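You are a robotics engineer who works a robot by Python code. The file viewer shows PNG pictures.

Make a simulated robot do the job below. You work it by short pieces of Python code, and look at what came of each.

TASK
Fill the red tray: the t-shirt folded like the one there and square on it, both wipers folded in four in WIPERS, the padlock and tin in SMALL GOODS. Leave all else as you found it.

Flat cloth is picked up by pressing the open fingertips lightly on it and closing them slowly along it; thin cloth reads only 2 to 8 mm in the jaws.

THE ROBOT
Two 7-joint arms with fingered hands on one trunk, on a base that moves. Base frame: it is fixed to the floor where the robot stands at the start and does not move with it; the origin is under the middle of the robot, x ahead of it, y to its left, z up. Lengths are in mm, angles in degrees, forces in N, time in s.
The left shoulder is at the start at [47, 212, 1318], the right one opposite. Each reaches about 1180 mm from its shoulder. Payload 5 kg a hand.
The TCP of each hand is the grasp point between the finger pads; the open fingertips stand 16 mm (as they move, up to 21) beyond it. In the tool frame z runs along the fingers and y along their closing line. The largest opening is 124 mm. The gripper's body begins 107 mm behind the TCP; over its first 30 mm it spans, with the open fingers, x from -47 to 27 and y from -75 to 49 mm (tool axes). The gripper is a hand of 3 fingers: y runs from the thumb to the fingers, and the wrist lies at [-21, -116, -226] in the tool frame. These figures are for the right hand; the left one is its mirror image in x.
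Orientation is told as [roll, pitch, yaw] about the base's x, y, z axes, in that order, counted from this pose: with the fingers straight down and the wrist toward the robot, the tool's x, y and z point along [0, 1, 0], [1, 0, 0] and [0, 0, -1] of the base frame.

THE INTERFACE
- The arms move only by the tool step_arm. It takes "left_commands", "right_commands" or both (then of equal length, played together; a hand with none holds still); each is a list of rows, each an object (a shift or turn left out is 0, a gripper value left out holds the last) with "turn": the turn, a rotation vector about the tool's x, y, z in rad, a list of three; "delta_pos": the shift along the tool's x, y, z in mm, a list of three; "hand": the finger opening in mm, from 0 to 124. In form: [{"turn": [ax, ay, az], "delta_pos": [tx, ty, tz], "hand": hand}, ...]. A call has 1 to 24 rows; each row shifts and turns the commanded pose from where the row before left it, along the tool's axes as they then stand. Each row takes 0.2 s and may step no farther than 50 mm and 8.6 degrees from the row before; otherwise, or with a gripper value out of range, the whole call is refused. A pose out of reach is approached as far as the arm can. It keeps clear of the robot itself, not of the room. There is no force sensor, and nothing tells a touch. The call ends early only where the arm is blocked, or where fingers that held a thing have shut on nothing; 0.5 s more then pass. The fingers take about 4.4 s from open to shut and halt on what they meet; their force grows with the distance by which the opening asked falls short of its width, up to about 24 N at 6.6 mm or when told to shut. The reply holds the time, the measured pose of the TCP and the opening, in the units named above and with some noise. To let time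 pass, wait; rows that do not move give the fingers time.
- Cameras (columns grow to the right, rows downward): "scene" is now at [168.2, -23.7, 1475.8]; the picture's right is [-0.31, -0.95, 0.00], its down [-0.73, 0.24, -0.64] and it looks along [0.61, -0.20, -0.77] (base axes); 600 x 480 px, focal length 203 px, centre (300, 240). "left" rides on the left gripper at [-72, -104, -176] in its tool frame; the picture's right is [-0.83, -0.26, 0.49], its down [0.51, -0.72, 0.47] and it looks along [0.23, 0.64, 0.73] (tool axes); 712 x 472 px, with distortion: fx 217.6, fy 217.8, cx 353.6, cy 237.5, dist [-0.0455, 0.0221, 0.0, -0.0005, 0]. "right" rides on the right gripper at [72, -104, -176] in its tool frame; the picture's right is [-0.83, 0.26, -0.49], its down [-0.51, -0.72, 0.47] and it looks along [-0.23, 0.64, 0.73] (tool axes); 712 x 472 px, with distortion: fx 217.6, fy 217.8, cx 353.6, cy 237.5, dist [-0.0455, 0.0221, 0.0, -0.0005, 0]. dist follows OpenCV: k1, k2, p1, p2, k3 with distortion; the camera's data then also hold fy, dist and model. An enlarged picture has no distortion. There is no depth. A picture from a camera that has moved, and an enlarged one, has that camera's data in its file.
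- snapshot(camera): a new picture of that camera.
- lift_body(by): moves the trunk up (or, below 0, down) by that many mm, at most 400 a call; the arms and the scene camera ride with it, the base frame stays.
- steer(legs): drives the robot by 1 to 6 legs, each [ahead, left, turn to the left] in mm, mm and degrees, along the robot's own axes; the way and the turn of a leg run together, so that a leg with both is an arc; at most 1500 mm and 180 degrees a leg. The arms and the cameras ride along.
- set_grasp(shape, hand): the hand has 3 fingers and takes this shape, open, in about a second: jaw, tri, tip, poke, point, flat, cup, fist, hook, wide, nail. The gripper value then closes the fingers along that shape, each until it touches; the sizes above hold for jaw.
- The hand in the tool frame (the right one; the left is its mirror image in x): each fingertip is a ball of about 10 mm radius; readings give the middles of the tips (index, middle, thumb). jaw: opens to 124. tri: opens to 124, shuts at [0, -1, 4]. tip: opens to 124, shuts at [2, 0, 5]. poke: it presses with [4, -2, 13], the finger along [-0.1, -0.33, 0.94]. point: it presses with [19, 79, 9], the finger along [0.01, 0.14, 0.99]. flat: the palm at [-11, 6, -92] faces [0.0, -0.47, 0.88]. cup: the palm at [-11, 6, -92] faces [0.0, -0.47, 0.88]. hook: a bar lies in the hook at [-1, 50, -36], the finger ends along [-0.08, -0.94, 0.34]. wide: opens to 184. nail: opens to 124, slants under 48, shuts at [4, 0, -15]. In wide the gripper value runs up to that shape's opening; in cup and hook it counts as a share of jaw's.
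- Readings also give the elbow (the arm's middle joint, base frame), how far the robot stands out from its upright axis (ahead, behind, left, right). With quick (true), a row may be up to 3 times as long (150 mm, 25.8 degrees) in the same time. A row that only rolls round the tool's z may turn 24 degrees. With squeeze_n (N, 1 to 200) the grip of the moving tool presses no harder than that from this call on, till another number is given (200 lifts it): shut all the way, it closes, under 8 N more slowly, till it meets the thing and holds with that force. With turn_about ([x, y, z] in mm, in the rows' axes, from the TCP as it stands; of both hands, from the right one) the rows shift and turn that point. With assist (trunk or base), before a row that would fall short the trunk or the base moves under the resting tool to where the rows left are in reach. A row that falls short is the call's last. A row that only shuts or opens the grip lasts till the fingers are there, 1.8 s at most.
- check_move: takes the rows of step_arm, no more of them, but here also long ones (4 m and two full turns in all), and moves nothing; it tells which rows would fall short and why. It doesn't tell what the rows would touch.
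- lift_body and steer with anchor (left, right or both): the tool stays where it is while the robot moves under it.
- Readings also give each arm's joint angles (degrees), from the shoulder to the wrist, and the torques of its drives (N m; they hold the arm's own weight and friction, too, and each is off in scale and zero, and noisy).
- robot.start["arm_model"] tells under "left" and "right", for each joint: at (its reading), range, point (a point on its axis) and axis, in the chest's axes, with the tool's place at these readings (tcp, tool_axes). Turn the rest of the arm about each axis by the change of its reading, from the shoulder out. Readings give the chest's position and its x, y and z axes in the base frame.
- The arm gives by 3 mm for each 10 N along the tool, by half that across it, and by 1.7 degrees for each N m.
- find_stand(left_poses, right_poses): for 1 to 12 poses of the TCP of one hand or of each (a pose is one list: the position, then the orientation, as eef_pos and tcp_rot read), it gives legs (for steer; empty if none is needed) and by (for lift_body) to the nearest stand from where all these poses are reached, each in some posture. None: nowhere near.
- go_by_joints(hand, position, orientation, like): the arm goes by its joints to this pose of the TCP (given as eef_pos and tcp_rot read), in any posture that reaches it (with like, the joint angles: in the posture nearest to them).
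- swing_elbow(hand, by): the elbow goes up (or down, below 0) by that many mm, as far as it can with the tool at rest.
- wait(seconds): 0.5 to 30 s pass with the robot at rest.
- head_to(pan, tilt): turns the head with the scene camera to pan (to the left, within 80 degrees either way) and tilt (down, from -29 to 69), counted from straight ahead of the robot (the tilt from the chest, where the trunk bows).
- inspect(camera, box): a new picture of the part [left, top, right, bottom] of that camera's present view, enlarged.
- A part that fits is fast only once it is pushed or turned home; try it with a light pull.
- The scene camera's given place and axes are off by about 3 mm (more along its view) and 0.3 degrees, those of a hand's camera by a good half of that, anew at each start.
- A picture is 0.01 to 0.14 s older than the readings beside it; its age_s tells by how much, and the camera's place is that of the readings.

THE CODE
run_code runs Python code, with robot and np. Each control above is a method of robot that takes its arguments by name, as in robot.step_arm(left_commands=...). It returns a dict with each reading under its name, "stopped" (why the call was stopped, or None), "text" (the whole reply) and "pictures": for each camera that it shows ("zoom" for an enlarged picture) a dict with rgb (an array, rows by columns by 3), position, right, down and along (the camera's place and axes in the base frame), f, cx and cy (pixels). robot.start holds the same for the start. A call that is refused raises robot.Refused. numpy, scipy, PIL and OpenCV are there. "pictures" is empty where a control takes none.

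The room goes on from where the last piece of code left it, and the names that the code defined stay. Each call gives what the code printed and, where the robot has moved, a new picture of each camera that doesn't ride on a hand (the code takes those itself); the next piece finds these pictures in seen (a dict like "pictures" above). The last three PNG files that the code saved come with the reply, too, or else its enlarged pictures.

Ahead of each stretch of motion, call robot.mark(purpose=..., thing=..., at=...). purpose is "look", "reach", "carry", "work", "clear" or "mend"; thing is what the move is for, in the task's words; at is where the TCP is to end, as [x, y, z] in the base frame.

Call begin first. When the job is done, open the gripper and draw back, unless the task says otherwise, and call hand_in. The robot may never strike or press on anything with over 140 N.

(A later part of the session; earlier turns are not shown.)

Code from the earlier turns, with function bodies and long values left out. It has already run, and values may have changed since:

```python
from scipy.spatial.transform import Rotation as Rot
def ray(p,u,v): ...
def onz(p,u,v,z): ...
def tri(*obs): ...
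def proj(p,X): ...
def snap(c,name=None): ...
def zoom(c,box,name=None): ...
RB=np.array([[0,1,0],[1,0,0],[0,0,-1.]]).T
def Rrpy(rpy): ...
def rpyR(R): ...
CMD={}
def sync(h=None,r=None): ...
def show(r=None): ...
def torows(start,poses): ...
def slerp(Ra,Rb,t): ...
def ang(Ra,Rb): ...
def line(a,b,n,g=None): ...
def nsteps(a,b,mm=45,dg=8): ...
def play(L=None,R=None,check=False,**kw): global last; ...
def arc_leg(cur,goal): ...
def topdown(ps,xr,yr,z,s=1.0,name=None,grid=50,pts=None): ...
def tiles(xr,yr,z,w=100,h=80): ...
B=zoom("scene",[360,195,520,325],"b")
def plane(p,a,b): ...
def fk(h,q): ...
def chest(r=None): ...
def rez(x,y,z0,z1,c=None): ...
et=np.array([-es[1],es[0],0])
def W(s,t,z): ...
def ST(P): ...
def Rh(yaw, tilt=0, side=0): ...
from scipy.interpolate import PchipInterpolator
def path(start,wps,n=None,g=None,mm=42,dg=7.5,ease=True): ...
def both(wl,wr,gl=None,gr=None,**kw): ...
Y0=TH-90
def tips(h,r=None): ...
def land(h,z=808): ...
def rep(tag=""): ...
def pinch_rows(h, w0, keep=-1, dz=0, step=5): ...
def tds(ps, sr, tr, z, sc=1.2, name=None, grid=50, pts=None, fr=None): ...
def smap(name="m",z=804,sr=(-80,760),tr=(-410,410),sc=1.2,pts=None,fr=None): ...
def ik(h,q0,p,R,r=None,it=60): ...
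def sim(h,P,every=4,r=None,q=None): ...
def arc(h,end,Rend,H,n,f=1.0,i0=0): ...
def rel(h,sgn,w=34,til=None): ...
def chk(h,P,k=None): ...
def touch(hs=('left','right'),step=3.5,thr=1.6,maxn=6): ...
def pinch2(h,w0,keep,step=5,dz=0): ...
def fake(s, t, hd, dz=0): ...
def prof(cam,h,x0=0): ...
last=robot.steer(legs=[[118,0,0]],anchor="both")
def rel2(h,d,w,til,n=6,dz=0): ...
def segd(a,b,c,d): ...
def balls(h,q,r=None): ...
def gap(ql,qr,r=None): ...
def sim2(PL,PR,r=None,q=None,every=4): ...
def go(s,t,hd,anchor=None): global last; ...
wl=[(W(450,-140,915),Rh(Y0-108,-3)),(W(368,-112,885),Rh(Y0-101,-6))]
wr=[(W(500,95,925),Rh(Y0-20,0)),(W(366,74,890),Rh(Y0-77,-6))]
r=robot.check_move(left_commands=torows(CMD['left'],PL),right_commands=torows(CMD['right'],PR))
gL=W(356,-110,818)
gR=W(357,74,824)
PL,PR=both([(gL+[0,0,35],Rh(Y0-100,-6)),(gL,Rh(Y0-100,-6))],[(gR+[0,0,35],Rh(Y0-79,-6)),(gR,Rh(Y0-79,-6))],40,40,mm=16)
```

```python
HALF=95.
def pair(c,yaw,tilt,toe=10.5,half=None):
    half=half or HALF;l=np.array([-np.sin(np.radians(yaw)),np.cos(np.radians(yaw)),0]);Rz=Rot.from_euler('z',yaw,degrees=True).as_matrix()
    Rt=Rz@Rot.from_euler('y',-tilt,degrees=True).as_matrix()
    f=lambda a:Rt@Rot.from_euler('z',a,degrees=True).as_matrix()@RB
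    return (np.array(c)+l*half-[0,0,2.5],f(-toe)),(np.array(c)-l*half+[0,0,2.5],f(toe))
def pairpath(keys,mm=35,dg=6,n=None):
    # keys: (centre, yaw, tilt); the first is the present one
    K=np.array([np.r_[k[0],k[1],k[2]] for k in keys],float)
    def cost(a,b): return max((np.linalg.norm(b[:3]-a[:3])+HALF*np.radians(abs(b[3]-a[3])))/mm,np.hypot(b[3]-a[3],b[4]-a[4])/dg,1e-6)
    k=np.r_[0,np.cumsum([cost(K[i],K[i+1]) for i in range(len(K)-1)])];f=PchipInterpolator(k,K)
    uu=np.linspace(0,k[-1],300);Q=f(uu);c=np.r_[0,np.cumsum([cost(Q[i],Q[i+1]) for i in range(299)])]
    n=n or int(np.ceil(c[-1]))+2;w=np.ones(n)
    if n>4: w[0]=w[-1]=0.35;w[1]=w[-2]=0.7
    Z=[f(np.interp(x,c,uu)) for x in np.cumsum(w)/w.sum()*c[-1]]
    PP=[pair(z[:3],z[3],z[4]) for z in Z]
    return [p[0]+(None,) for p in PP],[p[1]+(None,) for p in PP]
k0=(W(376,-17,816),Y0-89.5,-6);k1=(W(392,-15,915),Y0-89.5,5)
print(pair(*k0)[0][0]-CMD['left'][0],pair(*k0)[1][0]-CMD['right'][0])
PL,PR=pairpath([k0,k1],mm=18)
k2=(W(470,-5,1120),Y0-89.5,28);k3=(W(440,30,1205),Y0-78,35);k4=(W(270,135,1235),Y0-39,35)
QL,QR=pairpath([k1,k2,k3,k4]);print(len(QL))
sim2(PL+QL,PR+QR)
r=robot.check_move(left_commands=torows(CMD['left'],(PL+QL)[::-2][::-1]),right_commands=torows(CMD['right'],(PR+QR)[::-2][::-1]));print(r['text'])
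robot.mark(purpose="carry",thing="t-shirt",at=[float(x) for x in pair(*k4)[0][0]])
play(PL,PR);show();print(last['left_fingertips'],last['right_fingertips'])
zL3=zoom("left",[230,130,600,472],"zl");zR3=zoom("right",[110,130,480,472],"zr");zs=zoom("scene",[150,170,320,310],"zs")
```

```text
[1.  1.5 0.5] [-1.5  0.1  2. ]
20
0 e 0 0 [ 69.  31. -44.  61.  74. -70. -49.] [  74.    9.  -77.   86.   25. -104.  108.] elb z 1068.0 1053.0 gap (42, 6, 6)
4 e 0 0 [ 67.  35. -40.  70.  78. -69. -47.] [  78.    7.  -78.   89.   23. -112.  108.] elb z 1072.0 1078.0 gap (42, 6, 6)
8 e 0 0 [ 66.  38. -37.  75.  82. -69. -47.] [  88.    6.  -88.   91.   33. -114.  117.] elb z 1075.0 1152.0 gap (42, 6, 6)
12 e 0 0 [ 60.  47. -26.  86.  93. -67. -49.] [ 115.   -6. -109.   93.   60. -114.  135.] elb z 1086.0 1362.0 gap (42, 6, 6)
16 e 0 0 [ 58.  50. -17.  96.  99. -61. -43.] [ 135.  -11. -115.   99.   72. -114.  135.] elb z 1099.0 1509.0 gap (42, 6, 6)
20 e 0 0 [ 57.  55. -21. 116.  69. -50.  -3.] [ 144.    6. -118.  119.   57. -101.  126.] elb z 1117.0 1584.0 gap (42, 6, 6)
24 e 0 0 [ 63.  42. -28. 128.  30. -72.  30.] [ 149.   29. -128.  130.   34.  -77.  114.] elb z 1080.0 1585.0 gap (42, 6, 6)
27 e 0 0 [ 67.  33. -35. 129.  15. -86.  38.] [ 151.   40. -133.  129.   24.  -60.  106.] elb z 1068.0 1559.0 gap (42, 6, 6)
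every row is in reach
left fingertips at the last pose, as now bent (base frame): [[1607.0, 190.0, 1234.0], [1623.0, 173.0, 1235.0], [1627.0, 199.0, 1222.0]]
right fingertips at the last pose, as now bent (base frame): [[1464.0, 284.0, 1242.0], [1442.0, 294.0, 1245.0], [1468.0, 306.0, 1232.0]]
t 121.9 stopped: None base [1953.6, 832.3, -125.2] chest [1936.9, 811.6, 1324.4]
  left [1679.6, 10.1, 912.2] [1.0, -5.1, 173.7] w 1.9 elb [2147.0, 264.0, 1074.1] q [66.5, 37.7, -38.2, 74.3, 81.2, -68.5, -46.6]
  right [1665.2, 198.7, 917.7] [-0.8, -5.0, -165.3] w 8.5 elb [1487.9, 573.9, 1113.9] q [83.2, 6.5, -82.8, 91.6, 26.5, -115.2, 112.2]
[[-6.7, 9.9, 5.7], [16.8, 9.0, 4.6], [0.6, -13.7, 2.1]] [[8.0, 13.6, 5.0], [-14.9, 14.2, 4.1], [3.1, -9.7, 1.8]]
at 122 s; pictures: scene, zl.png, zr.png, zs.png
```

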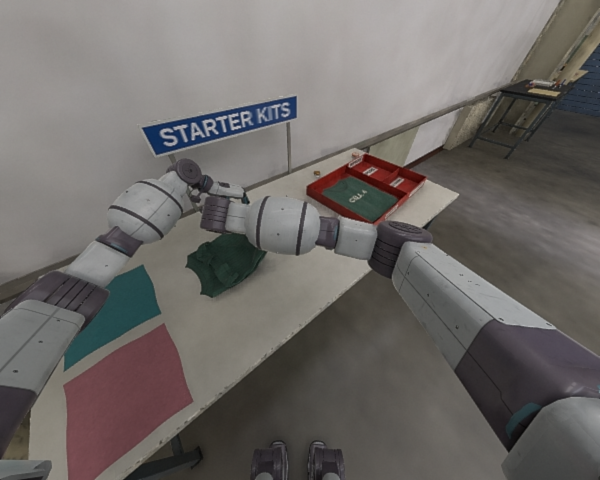

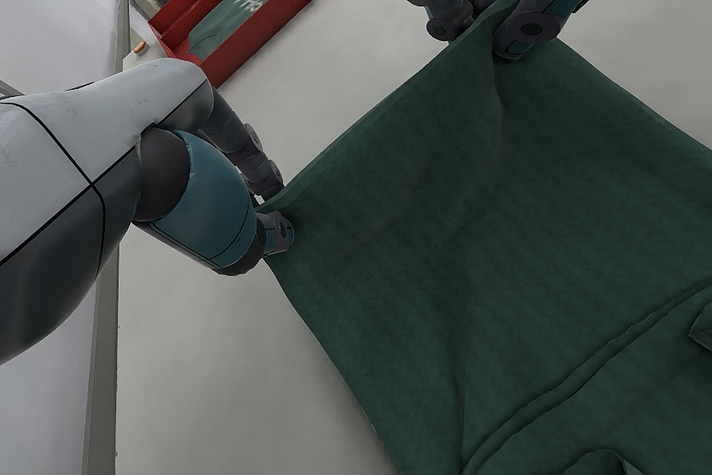

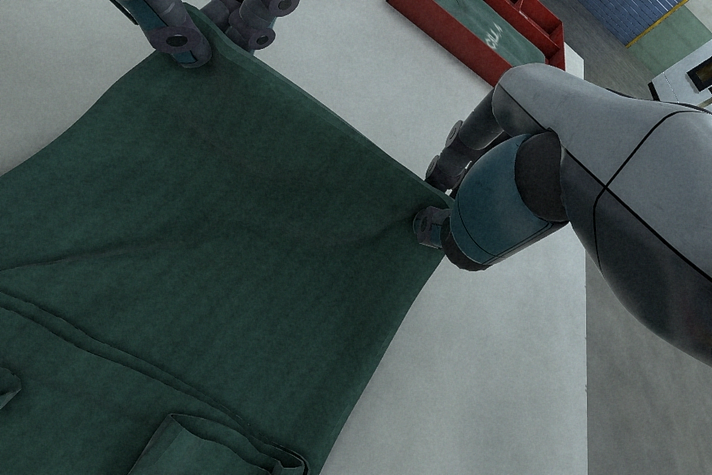

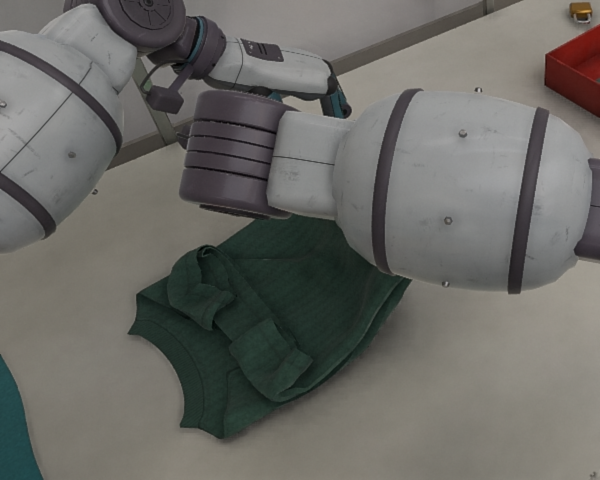

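```python
for keys in ([(W(350,-15,1060),Y0-72,15),(W(300,20,1190),Y0-52,25),(W(250,100,1230),Y0-39,30)],
             [(W(300,-15,1060),Y0-78,10),(W(240,20,1190),Y0-58,22),(W(230,90,1230),Y0-39,30)],
             [(W(380,-50,1060),Y0-66,18),(W(330,0,1190),Y0-46,28),(W(270,110,1230),Y0-39,32)]):
    QL,QR=pairpath([k1]+keys);print(len(QL));sim2(QL,QR,every=3)
```

```text
16
0 e 0 0 [ 67.  38. -38.  75.  81. -68. -45.] [  86.    7.  -86.   92.   30. -114.  114.] elb z 1076.0 1137.0 gap (42, 6, 6)
3 e 0 0 [ 67.  41. -35.  84.  77. -65. -31.] [  93.   11.  -86.   98.   30. -113.  105.] elb z 1088.0 1191.0 gap (42, 6, 6)
6 e 0 0 [ 67.  43. -33.  94.  68. -61. -13.] [ 100.   17.  -86.  104.   30. -107.   95.] elb z 1100.0 1249.0 gap (42, 6, 6)
9 e 0 0 [ 68.  44. -32. 105.  54. -63.   8.] [106.  25. -85. 110.  29. -98.  85.] elb z 1108.0 1296.0 gap (42, 6, 6)
12 e 0 0 [ 70.  39. -33. 116.  33. -74.  28.] [108.  38. -83. 117.  29. -83.  75.] elb z 1102.0 1319.0 gap (42, 6, 6)
15 e 0 0 [ 72.  34. -38. 122.  21. -85.  38.] [108.  48. -82. 122.  31. -72.  69.] elb z 1095.0 1320.0 gap (42, 6, 6)
17
0 e 0 0 [ 67.  37. -38.  74.  81. -69. -45.] [  86.    7.  -85.   92.   30. -114.  113.] elb z 1078.0 1135.0 gap (42, 6, 6)
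3 e 0 0 [ 72.  36. -38.  76.  78. -69. -37.] [  91.   12.  -83.   96.   32. -113.  106.] elb z 1099.0 1179.0 gap (42, 6, 6)
6 e 0 0 [ 75.  35. -38.  80.  73. -68. -24.] [  97.   18.  -82.   99.   33. -109.   97.] elb z 1118.0 1230.0 gap (42, 6, 6)
9 e 0 0 [ 77.  36. -37.  89.  63. -66.  -8.] [ 103.   25.  -82.  104.   33. -102.   87.] elb z 1128.0 1276.0 gap (42, 6, 6)
12 e 0 0 [ 76.  36. -37. 103.  45. -68.  16.] [106.  34. -81. 111.  31. -89.  76.] elb z 1123.0 1305.0 gap (42, 6, 6)
15 e 0 0 [ 74.  33. -39. 117.  24. -81.  36.] [106.  46. -80. 118.  31. -73.  67.] elb z 1107.0 1308.0 gap (42, 6, 6)
16 e 0 0 [ 74.  33. -40. 119.  21. -83.  38.] [106.  47. -79. 119.  31. -71.  66.] elb z 1105.0 1307.0 gap (42, 6, 6)
17
0 e 0 0 [ 67.  38. -38.  75.  81. -68. -45.] [  86.    7.  -85.   92.   29. -114.  112.] elb z 1076.0 1132.0 gap (42, 6, 6)
3 e 0 0 [ 65.  43. -33.  83.  78. -62. -32.] [  93.    8.  -87.   94.   27. -110.  102.] elb z 1086.0 1188.0 gap (42, 6, 6)
6 e 0 0 [ 63.  48. -30.  95.  67. -57. -12.] [ 100.   13.  -88.  100.   26. -103.   92.] elb z 1098.0 1245.0 gap (42, 6, 6)
9 e 0 0 [ 63.  48. -28. 108.  50. -60.  12.] [105.  22. -87. 108.  26. -93.  83.] elb z 1102.0 1291.0 gap (42, 6, 6)
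12 e 0 0 [ 66.  43. -30. 118.  32. -72.  29.] [108.  34. -85. 116.  26. -82.  76.] elb z 1093.0 1316.0 gap (42, 6, 6)
15 e 0 0 [ 69.  36. -35. 125.  21. -84.  37.] [109.  46. -84. 124.  28. -75.  72.] elb z 1083.0 1322.0 gap (42, 6, 6)
16 e 0 0 [ 69.  35. -36. 126.  19. -85.  37.] [109.  48. -83. 125.  28. -74.  72.] elb z 1082.0 1322.0 gap (42, 6, 6)
at 122 s; pictures: none, as the robot has not moved
```

```python
kc=(W(250,100,1235),Y0-39,30)
QL,QR=pairpath([k1,(W(355,-15,1070),Y0-75,16),(W(305,20,1195),Y0-54,25),kc],mm=27,dg=5);print(len(QL))
r=robot.check_move(left_commands=torows(CMD['left'],QL[:24]),right_commands=torows(CMD['right'],QR[:24]));print(r['text'])
if 'fall short' not in r['text']:
    play(QL,QR);show();print(last['left_fingertips'],last['right_fingertips'])
    L=snap("left","l");R=snap("right","r");zs=zoom("scene",[200,100,420,320],"zs")
```

```text
21
every row is in reach
left fingertips at the last pose, as now bent (base frame): [[1588.0, 153.0, 1232.0], [1606.0, 137.0, 1234.0], [1609.0, 163.0, 1223.0]]
right fingertips at the last pose, as now bent (base frame): [[1446.0, 248.0, 1239.0], [1425.0, 258.0, 1242.0], [1450.0, 271.0, 1231.0]]
t 126.8 stopped: None base [1953.6, 832.3, -125.2] chest [1936.9, 811.8, 1325.3]
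  left [1601.1, 156.2, 1232.7] [6.3, -29.3, -137.6] w 1.5 elb [2095.8, 251.1, 1095.1] q [72.0, 32.8, -36.7, 121.9, 21.3, -85.9, 36.6]
  right [1445.2, 264.8, 1237.3] [-6.2, -29.4, -113.2] w 8.1 elb [1284.9, 826.1, 1368.0] q [117.1, 47.8, -92.0, 121.4, 32.3, -69.3, 74.0]
[[-6.7, 8.6, 4.8], [15.3, 9.8, 6.1], [2.1, -14.5, 3.7]] [[8.4, 15.1, 4.4], [-15.9, 13.5, 3.5], [3.8, -9.0, 2.5]]
at 127 s; pictures: scene, l.png, r.png, zs.png
```

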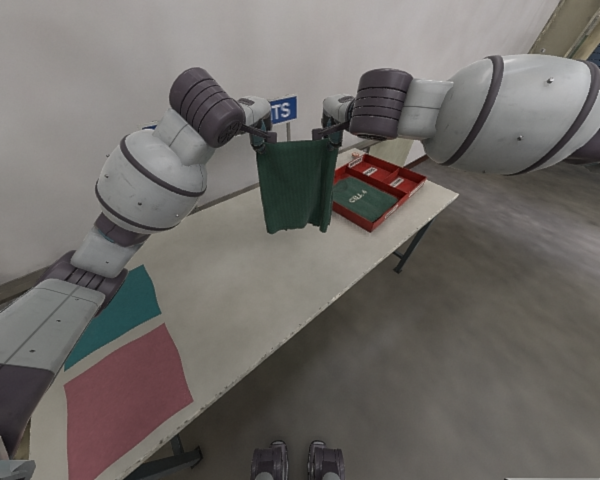

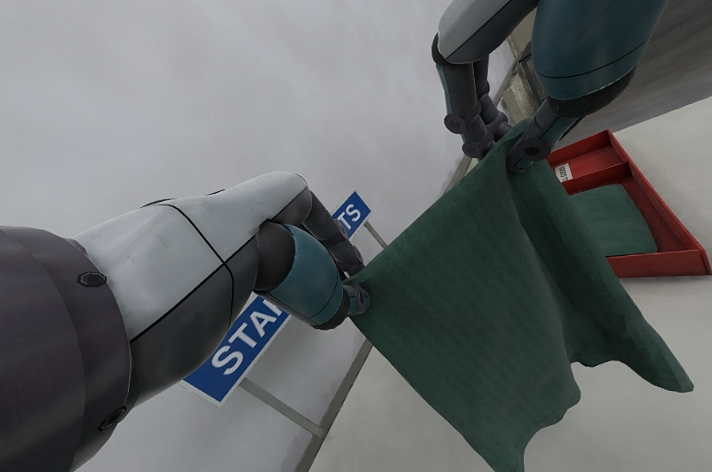

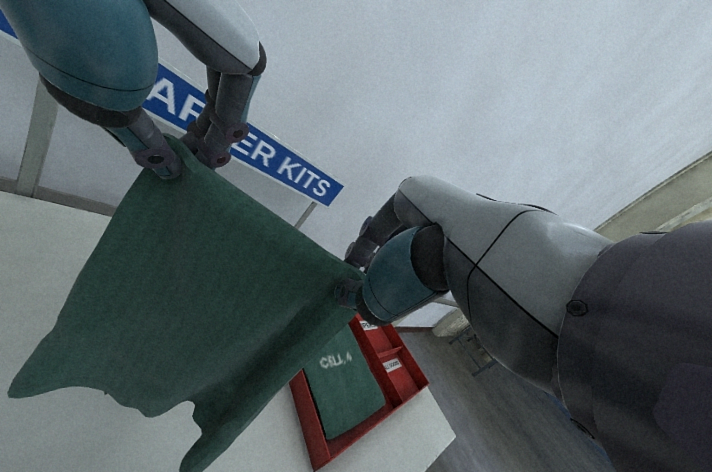

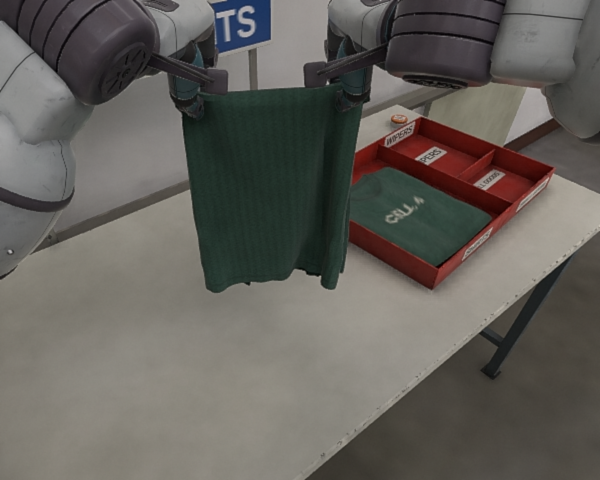

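```python
a=tri((zs,212,291),(R,10,396));b=tri((zs,332,289),(L,690,390));c=tri((zs,247,284),(R,106,392));d=tri((zs,293,268),(L,572,363),(R,190,402))
Cc=np.array(kc[0]);ah=np.array([np.cos(np.radians(Y0-39)),np.sin(np.radians(Y0-39)),0]);lf=np.array([-ah[1],ah[0],0])
for n,x in zip("abcd",(a,b,c,d)): print(n,x,"ahead,left",(x[0]-Cc)@ah,(x[0]-Cc)@lf)
z1_=zoom("left",[480,230,712,472],"zl");z2_=zoom("right",[0,280,290,472],"zr");z3_=zoom("scene",[250,170,350,250],"zs")
```

```text
a (array([1637.6,  188.8,  917.2]), [4.0, 4.0]) ahead,left -49.07472042179235 105.61744605535726
b (array([1474.9,  311.9,  931.4]), [1.4, 1.4]) ahead,left -55.71164162666112 -98.27441338946238
c (array([1571.3,  194.4,  902.2]), [2.2, 2.2]) ahead,left -15.3956961131295 48.27846054160857
d (array([1487.7,  231.9,  929.4]), [8.4, 4.3, 4.3]) ahead,left 2.2020813155700996 -41.714252525988066
at 128 s; pictures: zl.png, zr.png, zs.png
```

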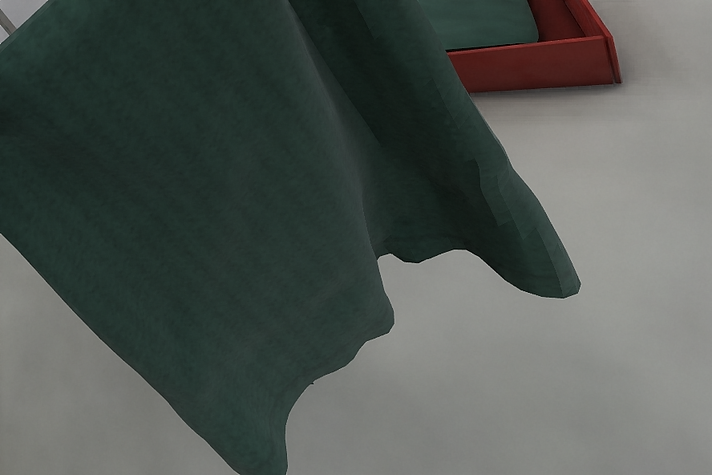

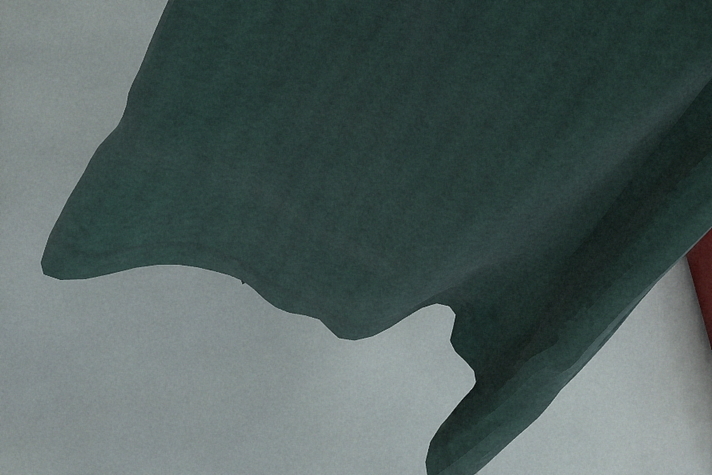

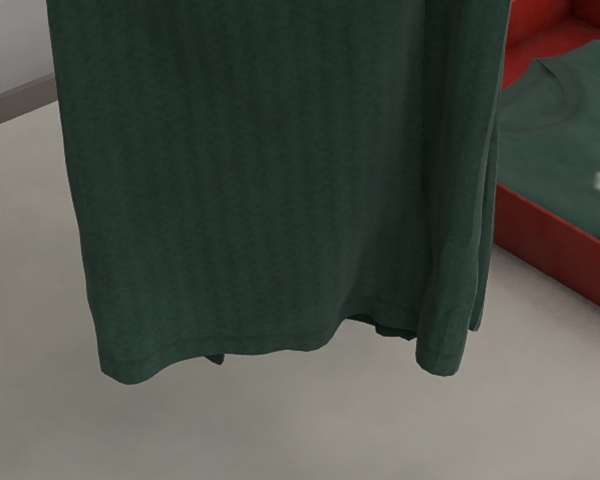

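```python
robot.mark(purpose="carry",thing="t-shirt",at=[float(x) for x in W(-100,-60,1233)])
last=robot.swing_elbow(hand="right",by=-260);show()
sync()
go(-259,692,5)
print(ST(last['left_eef_pos']),ST(last['right_eef_pos']))
T=smap(z=830,sr=(-420,20),tr=(-230,290),sc=2)
L=snap("left","l");R=snap("right","r")
```

```text
t 130.6 stopped: None base [1953.5, 832.3, -125.2] chest [1936.5, 811.7, 1324.5]
  left [1601.0, 156.0, 1232.6] [6.2, -29.3, -137.7] w 1.5 elb [2096.0, 250.0, 1093.9] q [72.2, 32.8, -36.6, 121.9, 21.4, -86.0, 36.5]
  right [1445.6, 264.8, 1238.0] [-6.1, -29.6, -113.1] w 8.1 elb [1353.0, 759.8, 1105.9] q [74.5, 32.3, -39.4, 121.6, 20.6, -86.8, 39.0]
leg [ 294. -960.   44.]
t 139.1 stopped: None base [991.6, 767.7, -81.7] chest [995.8, 737.8, 1324.3]
  left [1202.4, 30.4, 1232.2] [6.3, -29.3, -94.3] w 1.1 elb [1497.0, 439.1, 1094.0] q [72.2, 32.8, -36.6, 121.9, 21.3, -86.0, 36.5]
  right [1014.4, 2.3, 1237.0] [-6.1, -29.7, -69.7] w 8.1 elb [606.9, 299.2, 1105.1] q [74.5, 32.3, -39.5, 121.5, 20.5, -86.7, 39.0]
stand [-243.8  691.6]
 travel left (down, up): [-504.0, 59.0]
robot x, y, heading: [991.6, 767.7, -81.7]
stands out: [800.0, 260.0, 540.0, 540.0]
chest position: [995.8, 737.8, 1324.3]
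chest axes: [[0.1362, -0.9363, -0.3238], [0.9896, 0.1438, 0.0006], [0.046, -0.3205, 0.9461]]
head pan, tilt: [0.1, 48.1]
cut short: leg 1
[-81.6 -57.9] [-271.   -73.7]
at 141 s; pictures: scene, m.png, l.png, r.png
```

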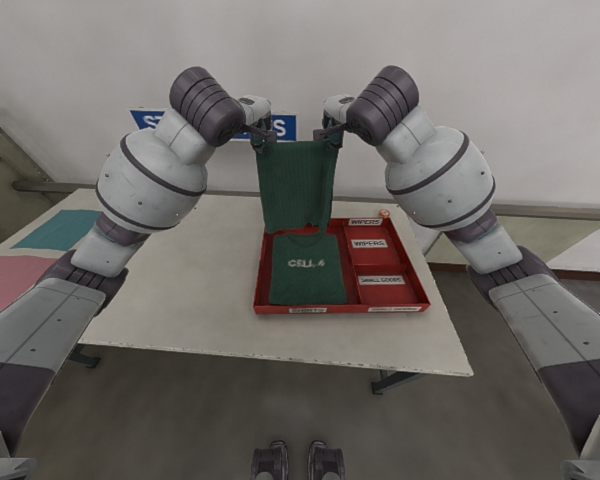

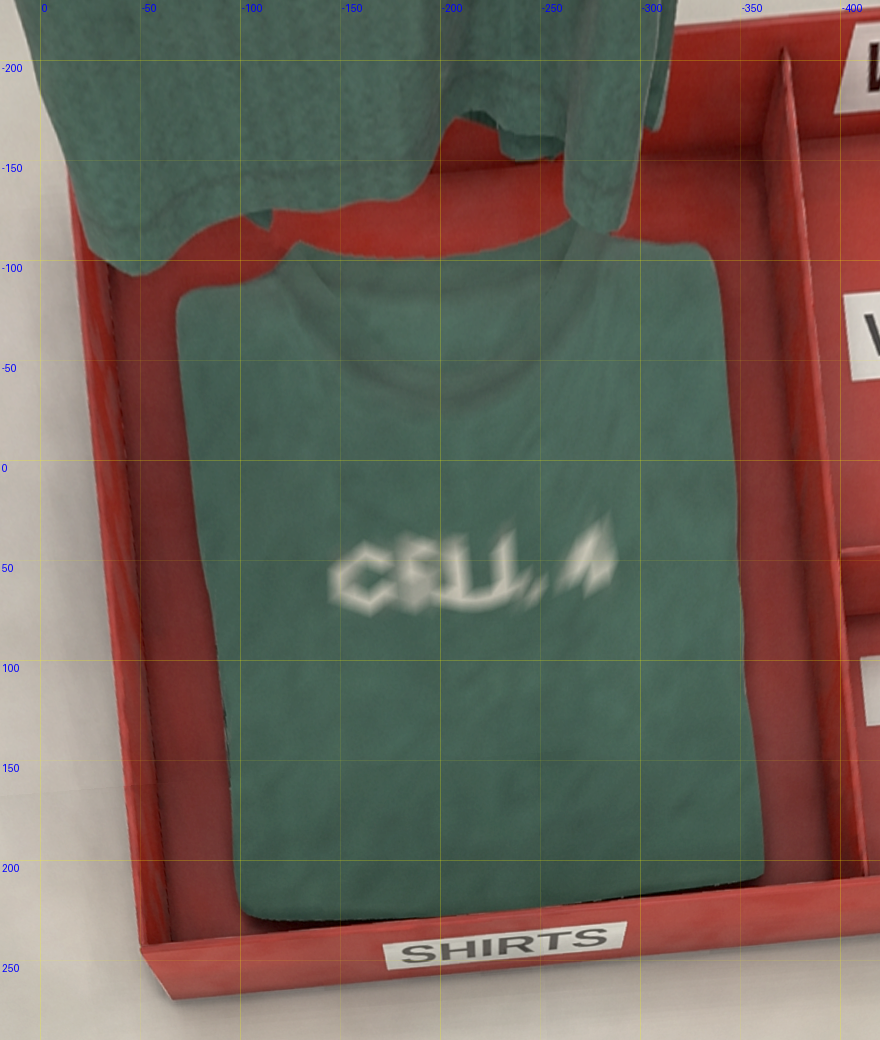

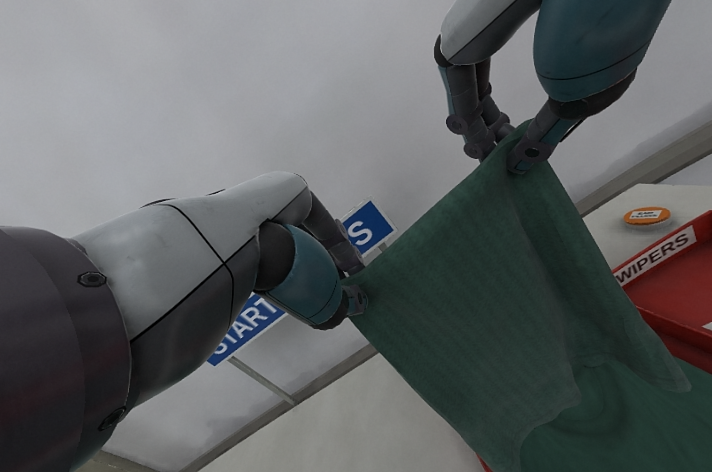

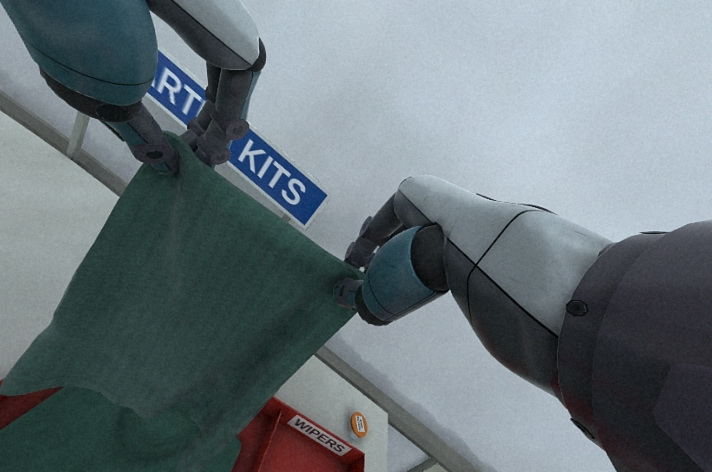

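```python
YA=Y0+5.3
def AX(t,z,ds=0): return W(-201.5-2.5+ds-(t+7+90)*np.tan(np.radians(5.3)),t,z)
cur=((CMD['left'][0]+CMD['right'][0])/2,last['robot x, y, heading'][2]-0.1,30);print(ST(cur[0]),pair(*cur)[0][0]-CMD['left'][0],pair(*cur)[1][0]-CMD['right'][0])
A1=[cur,(AX(-200,1228),YA,30),(AX(-245,1200),YA,30),(AX(-238,1174),YA,30)]
A2=[A1[-1],(AX(-150,1168),YA,30),(AX(-85,1135),YA,30),(AX(-25,1085),YA,30)]
A3=[A2[-1],(AX(30,1045),YA,30),(AX(110,968),YA,30),(AX(178,892),YA,26)]
PL1,PR1=pairpath(A1,mm=26);PL2,PR2=pairpath(A2,mm=20);PL3,PR3=pairpath(A3,mm=22)
print(len(PL1),len(PL2),len(PL3));PL,PR=PL1+PL2+PL3,PR1+PR2+PR3
sim2(PL,PR,every=6)
r=robot.check_move(left_commands=torows(CMD['left'],PL[::-2][::-1]),right_commands=torows(CMD['right'],PR[::-2][::-1]));print(r['text'])
print("padlock",ST(onz(B,155,62,820)))
```

```text
[-176.3  -65.8] [ 0.  -0.5 -0.1] [-0.   0.5  0.1]
11 15 15
0 e 0 0 [ 72.  32. -37. 121.  21. -86.  37.] [ 75.  32. -39. 120.  21. -86.  38.] elb z 1094.0 1106.0 gap (42, 6, 6)
6 e 0 0 [ 79.  24. -40.  99.  18. -74.  32.] [ 79.  29. -40.  99.  24. -71.  30.] elb z 1116.0 1127.0 gap (42, 6, 6)
12 e 0 0 [ 75.  25. -41.  98.  16. -70.  33.] [ 75.  29. -41.  98.  21. -67.  31.] elb z 1091.0 1102.0 gap (43, 6, 6)
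18 e 0 0 [ 67.  29. -41. 115.  13. -78.  38.] [ 67.  35. -39. 116.  18. -74.  37.] elb z 1055.0 1070.0 gap (42, 6, 6)
24 e 0 0 [ 58.  33. -43. 126.   6. -80.  43.] [ 57.  40. -40. 127.  12. -74.  43.] elb z 1012.0 1033.0 gap (42, 6, 6)
30 e 0 0 [ 48.  36. -46. 134.  -3. -80.  48.] [ 47.  43. -41. 135.   3. -74.  47.] elb z 981.0 1008.0 gap (42, 6, 6)
36 e 0 0 [ 35.  40. -51. 138. -17. -76.  54.] [ 31.  47. -45. 140. -12. -69.  54.] elb z 953.0 987.0 gap (42, 6, 6)
40 e 0 0 [ 29.  41. -53. 139. -21. -75.  57.] [ 25.  48. -47. 140. -16. -68.  57.] elb z 948.0 985.0 gap (42, 6, 6)
every row is in reach
left fingertips at the last pose, as now bent (base frame): [[1125.0, 262.0, 888.0], [1148.0, 260.0, 890.0], [1138.0, 283.0, 881.0]]
right fingertips at the last pose, as now bent (base frame): [[959.0, 230.0, 896.0], [935.0, 225.0, 898.0], [948.0, 250.0, 889.0]]
padlock [-202.1 -272.7]
at 141 s; pictures: scene
```

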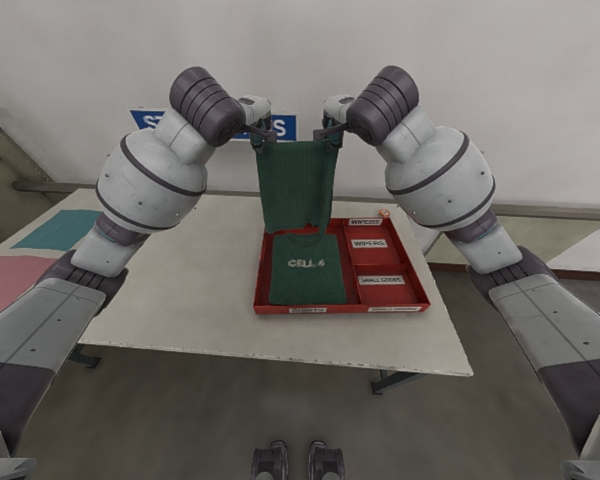

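```python
A1=[cur,(AX(-195,1228),YA,30),(AX(-236,1198),YA,30),(AX(-228,1164),YA,30),(AX(-150,1157),YA,30),(AX(-85,1130),YA,30),(AX(-25,1085),YA,30)]
PL,PR=pairpath(A1,mm=21);print(len(PL))
robot.mark(purpose="carry",thing="t-shirt",at=[float(x) for x in pair(*A3[-1])[0][0]])
play(PL,PR);show()
L=snap("left","l");R=snap("right","r");zs=zoom("scene",[230,160,380,320],"zs")
```

```text
24
t 145.9 stopped: None base [991.7, 767.7, -81.7] chest [996.5, 738.3, 1324.5]
  left [1165.4, 70.3, 1083.1] [6.5, -29.6, -93.4] w 1.1 elb [1487.0, 510.8, 1008.8] q [57.0, 33.2, -43.0, 126.7, 4.9, -79.6, 43.1]
  right [979.0, 40.8, 1087.7] [-6.0, -29.3, -68.8] w 8.1 elb [540.9, 396.0, 1030.0] q [56.2, 39.7, -39.9, 127.5, 11.3, -74.6, 42.6]
at 146 s; pictures: scene, l.png, r.png, zs.png
```

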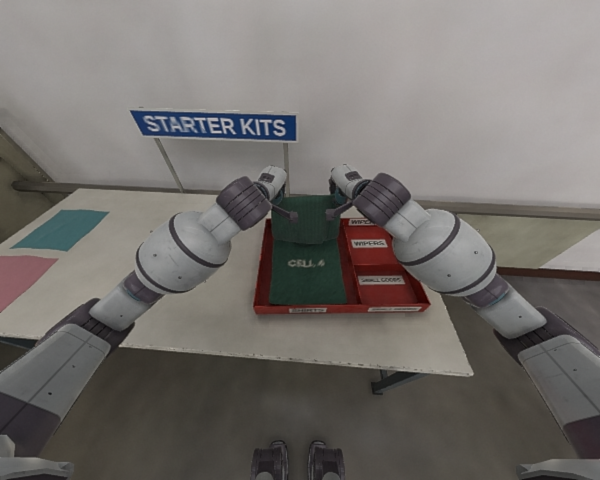

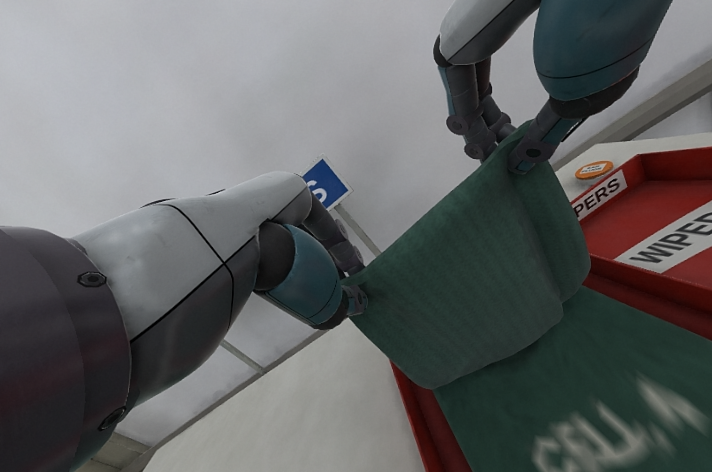

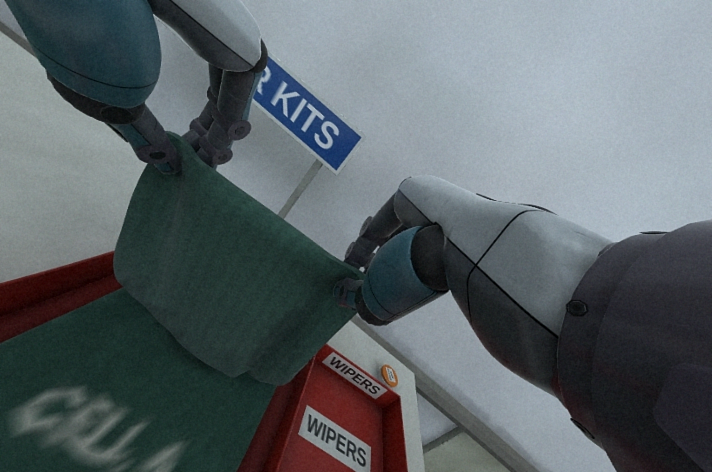

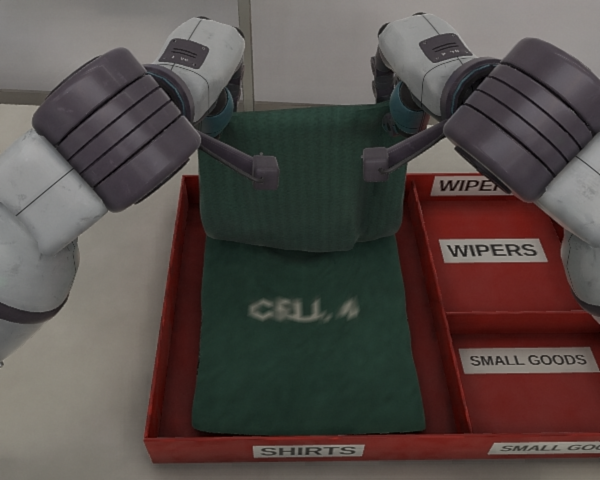

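```python
A3=[(AX(-25,1085),YA,30),(AX(25,1062),YA,30),(AX(105,985),YA,30),(AX(172,900),YA,26)]
PL,PR=pairpath(A3,mm=20);play(PL,PR);show()
L=snap("left","l");R=snap("right","r");T=smap(z=848,sr=(-420,20),tr=(-230,290),sc=2)
```

```text
t 151.5 stopped: None base [991.7, 767.7, -81.7] chest [996.5, 738.0, 1324.3]
  left [1134.0, 265.0, 897.8] [5.1, -25.8, -92.8] w 1.1 elb [1508.9, 696.9, 947.0] q [30.1, 40.6, -53.0, 138.7, -20.3, -74.9, 55.8]
  right [947.3, 235.9, 903.0] [-5.2, -25.7, -69.2] w 8.1 elb [462.9, 573.9, 986.1] q [26.1, 48.2, -46.3, 140.4, -15.4, -68.3, 56.4]
at 152 s; pictures: scene, l.png, r.png, m.png
```

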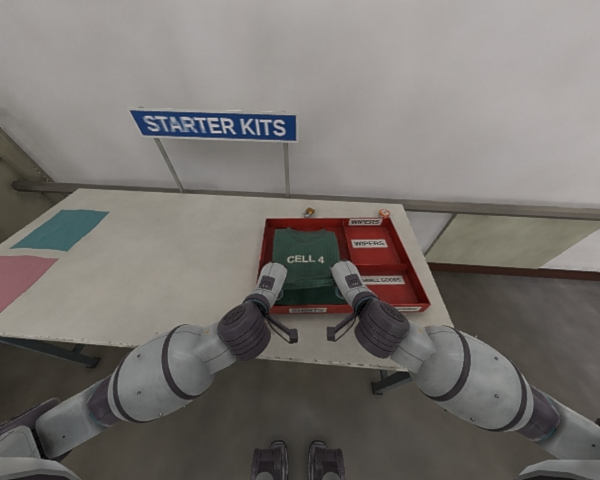

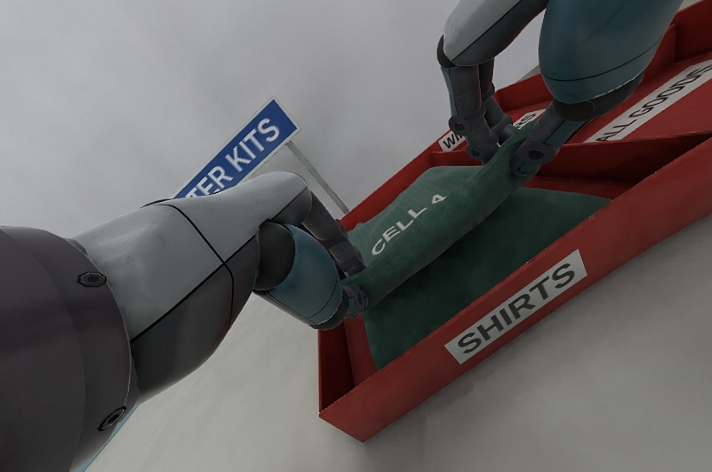

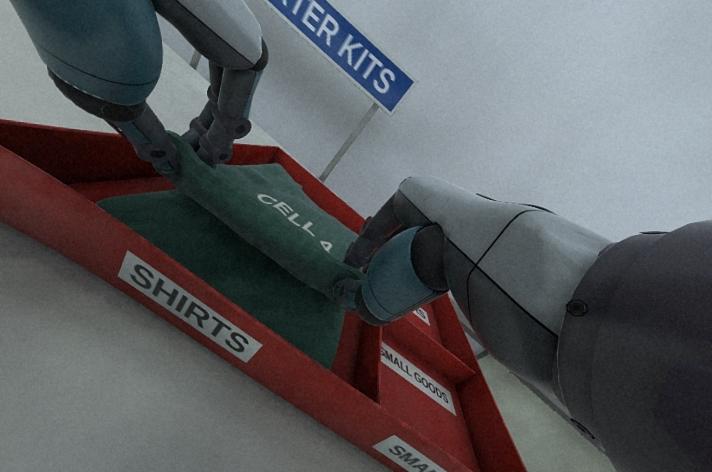

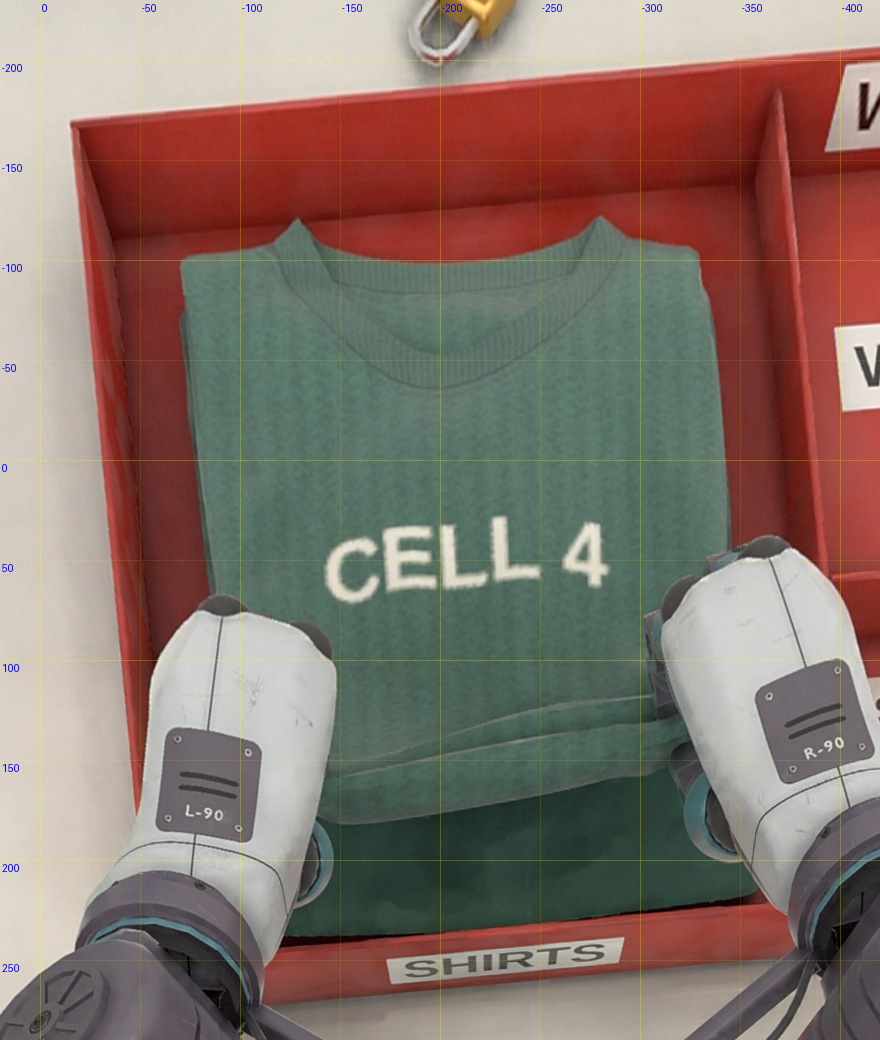

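```python
PL,PR=pairpath([(AX(172,900),YA,26),(AX(188,886),YA,21),(AX(196,879),YA+0.0,15)],mm=9,dg=3)
PL=[(p+et*5*(i+1)/len(PL),R,g) for i,(p,R,g) in enumerate(PL)]
sim2(PL,PR,every=10)
ax=np.array([np.cos(np.radians(YA)),np.sin(np.radians(YA)),0])
def rel3(P,w=26):
    p,R=P[-1][:2];o=[(p+ax*9*i/5+[0,0,5*i/5],R,float(w)) for i in range(1,6)]
    return o+path(o[-1][:2],[(o[-1][0]+[0,0,28]+ax*2,R),(o[-1][0]+[0,0,70]+ax*30,R)],n=6,mm=20)
QL,QR=rel3(PL),rel3(PR)
r=robot.check_move(left_commands=torows(CMD['left'],PL+QL),right_commands=torows(CMD['right'],PR+QR));print(r['text'])
if 'fall short' not in r['text']:
    play(PL,PR);rep()
    robot.mark(purpose="clear",thing="t-shirt",at=[float(x) for x in QL[-1][0]])
    play(QL,QR);show()
    L=snap("left","l");R=snap("right","r");T=smap(z=848,sr=(-420,20),tr=(-230,290),sc=2)
```

```text
0 e 0 0 [ 30.  41. -53. 139. -20. -75.  56.] [ 26.  48. -46. 140. -15. -68.  56.] elb z 947.0 986.0 gap (43, 6, 6)
6 e 0 0 [ 31.  40. -52. 140.  -8. -82.  54.] [ 29.  48. -46. 141.  -2. -74.  54.] elb z 947.0 990.0 gap (43, 6, 6)
every row is in reach
left fingertips at the last pose, as now bent (base frame): [[1128.0, 247.0, 950.0], [1151.0, 244.0, 950.0], [1141.0, 269.0, 946.0]]
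right fingertips at the last pose, as now bent (base frame): [[962.0, 209.0, 956.0], [939.0, 204.0, 957.0], [952.0, 231.0, 953.0]]
 left cmd [1130.1  293.9  876.5] err [-0.2 -0.1  0.2] rot [ 0.1 -0.2 -0.1] w 1.5 tipz [3.6 4.6 3. ] tq [18.8, 2.51, 11.15, 17.84, -0.91, -0.07, 0.53]
 right cmd [942.7 259.1 881.5] err [1.3 1.1 0.8] rot [-0.  -0.2 -0.1] w 5.9 tipz [4.4 4.5 1.6] tq [19.51, 20.35, 11.7, 18.7, -1.17, 0.58, 0.04]
t 157.5 stopped: None base [991.7, 767.8, -81.7] chest [996.5, 738.5, 1324.2]
  left [1136.8, 256.2, 952.1] [2.8, -14.8, -91.9] w 25.9 elb [1500.9, 628.1, 957.0] q [39.7, 37.7, -47.3, 141.4, 1.8, -89.3, 49.5]
  right [950.1, 221.5, 958.0] [-2.9, -14.9, -70.2] w 26.3 elb [486.1, 503.1, 997.0] q [38.2, 46.1, -42.4, 142.3, 8.5, -82.6, 49.8]
at 158 s; pictures: scene, l.png, r.png, m.png
```

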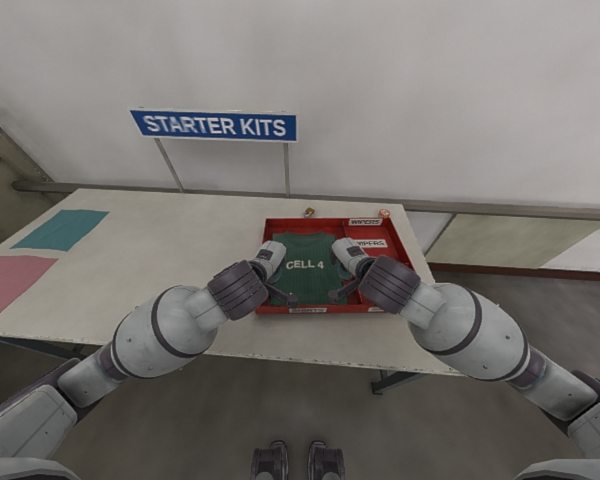

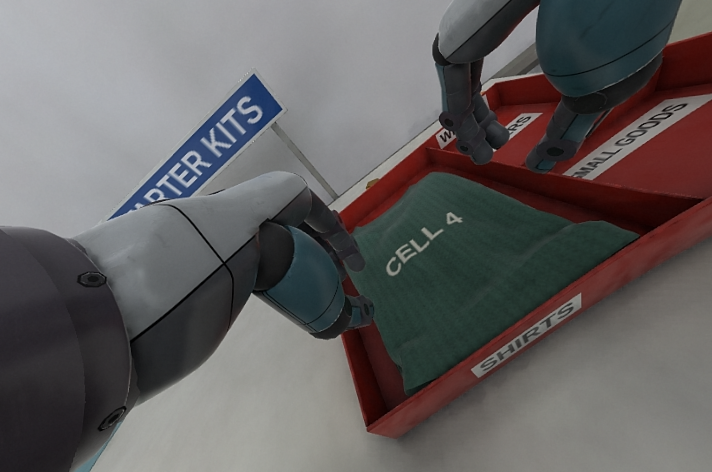

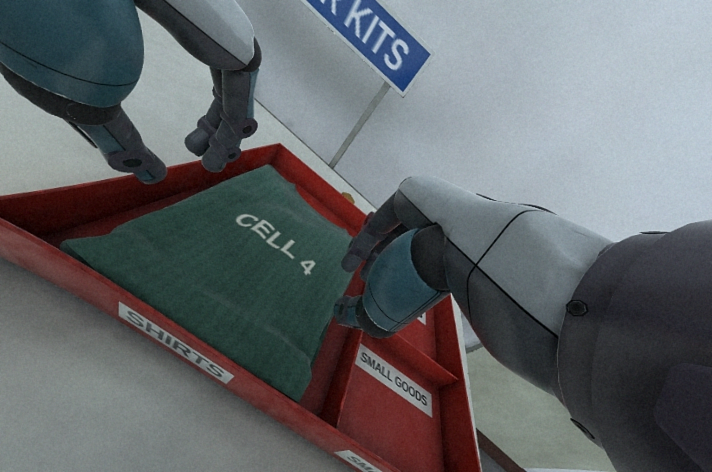

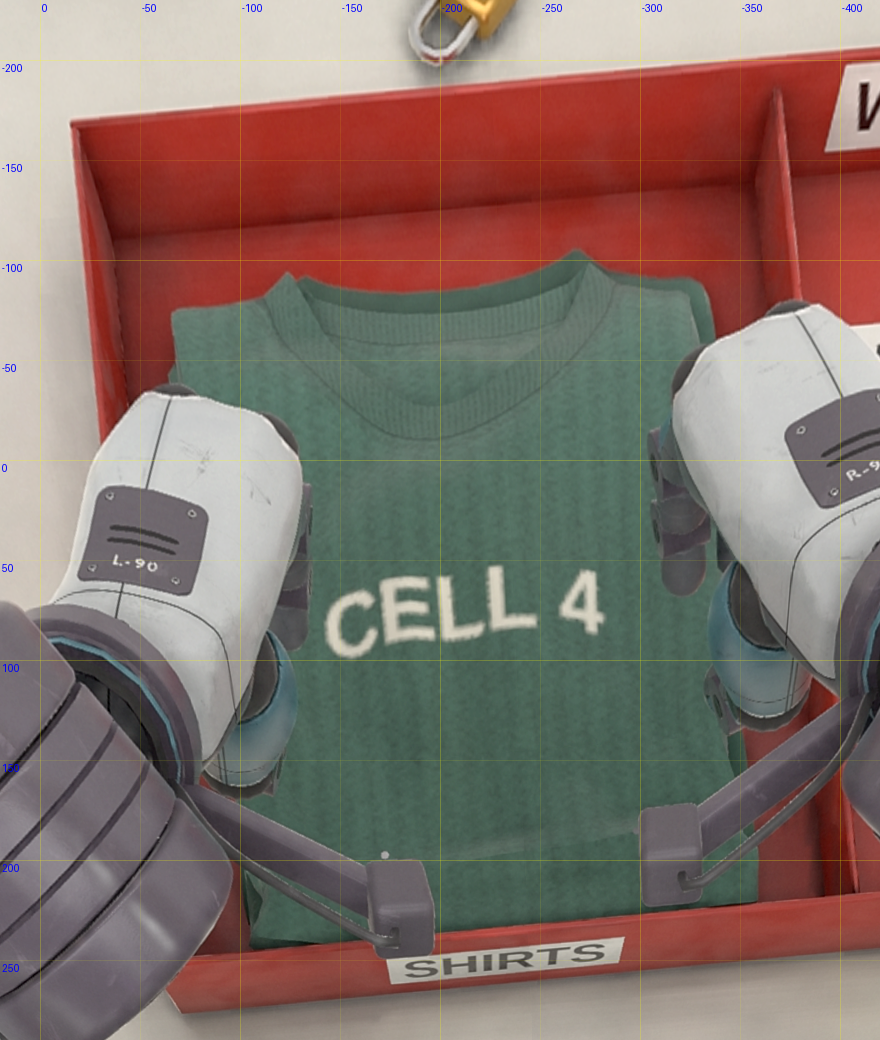

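```python
zl=zoom("left",[360,160,660,420],"zl");zr=zoom("right",[50,140,360,420],"zr");zs=zoom("scene",[255,222,355,318],"zs")
```

```text
at 158 s; pictures: zl.png, zr.png, zs.png
```

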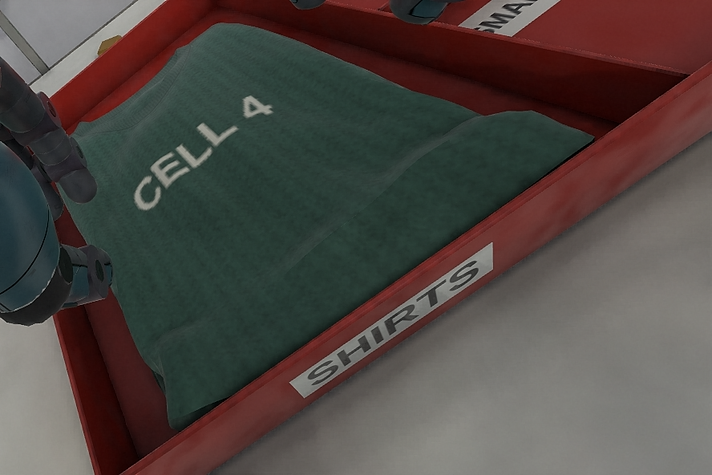

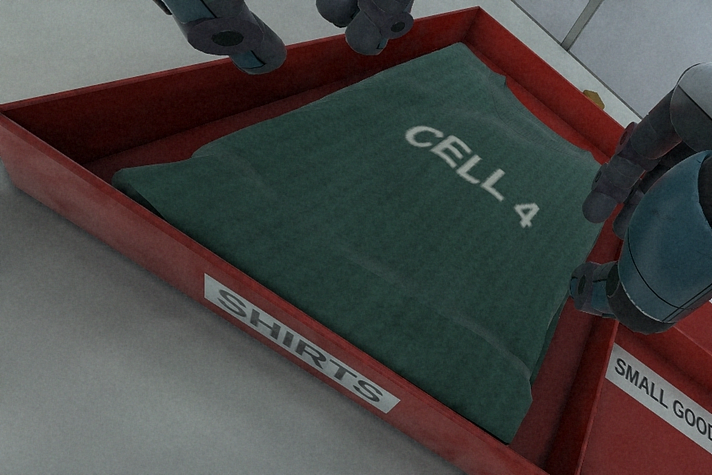

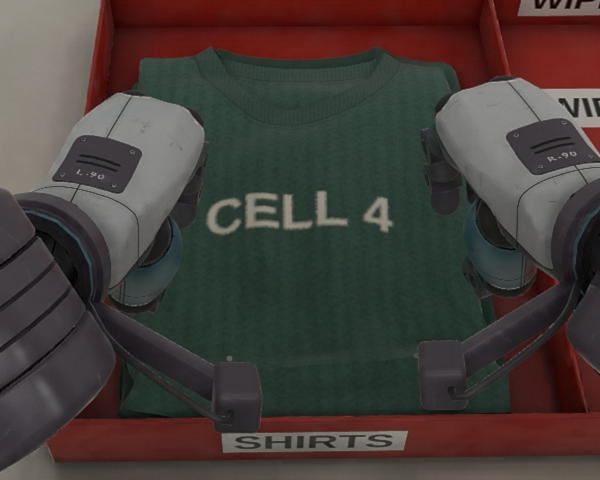

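```python
def tst(n,*o): X,e=tri(*o);print(n,ST(X),"z %.1f"%X[2],e)
tst("4 foot",(zl,271,114),(zr,524,228),(zs,385,232))
tst("C top",(zl,150,176),(zr,436,128),(zs,238,200))
tst("L shoulder",(zr,461,42),(zs,141,58))
tst("L neck",(zr,505,77),(zs,211,47))
tst("near right corner",(zl,596,138),(zr,511,445))
tst("near left corner",(zl,172,428),(zr,112,180),(zs,121,413))
tst("rim near left",(zl,122,474),(zr,0,110))
```

```text
4 foot [-278.   86.] z 850.0 [0.9, 3.5, 2.7]
C top [-168.4   83.7] z 869.4 [3.7, 1.7, 2.0]
L shoulder [-67.3 -71.4] z 852.7 [0.6, 0.6]
L neck [-123.  -105.6] z 836.3 [1.2, 1.2]
near right corner [-362.6  216.4] z 848.7 [1.3, 1.3]
near left corner [-106.2  239.5] z 844.4 [0.9, 0.4, 0.6]
rim near left [-94.4 260.6] z 893.1 [1.4, 1.4]
at 158 s; pictures: none, as the robot has not moved
```

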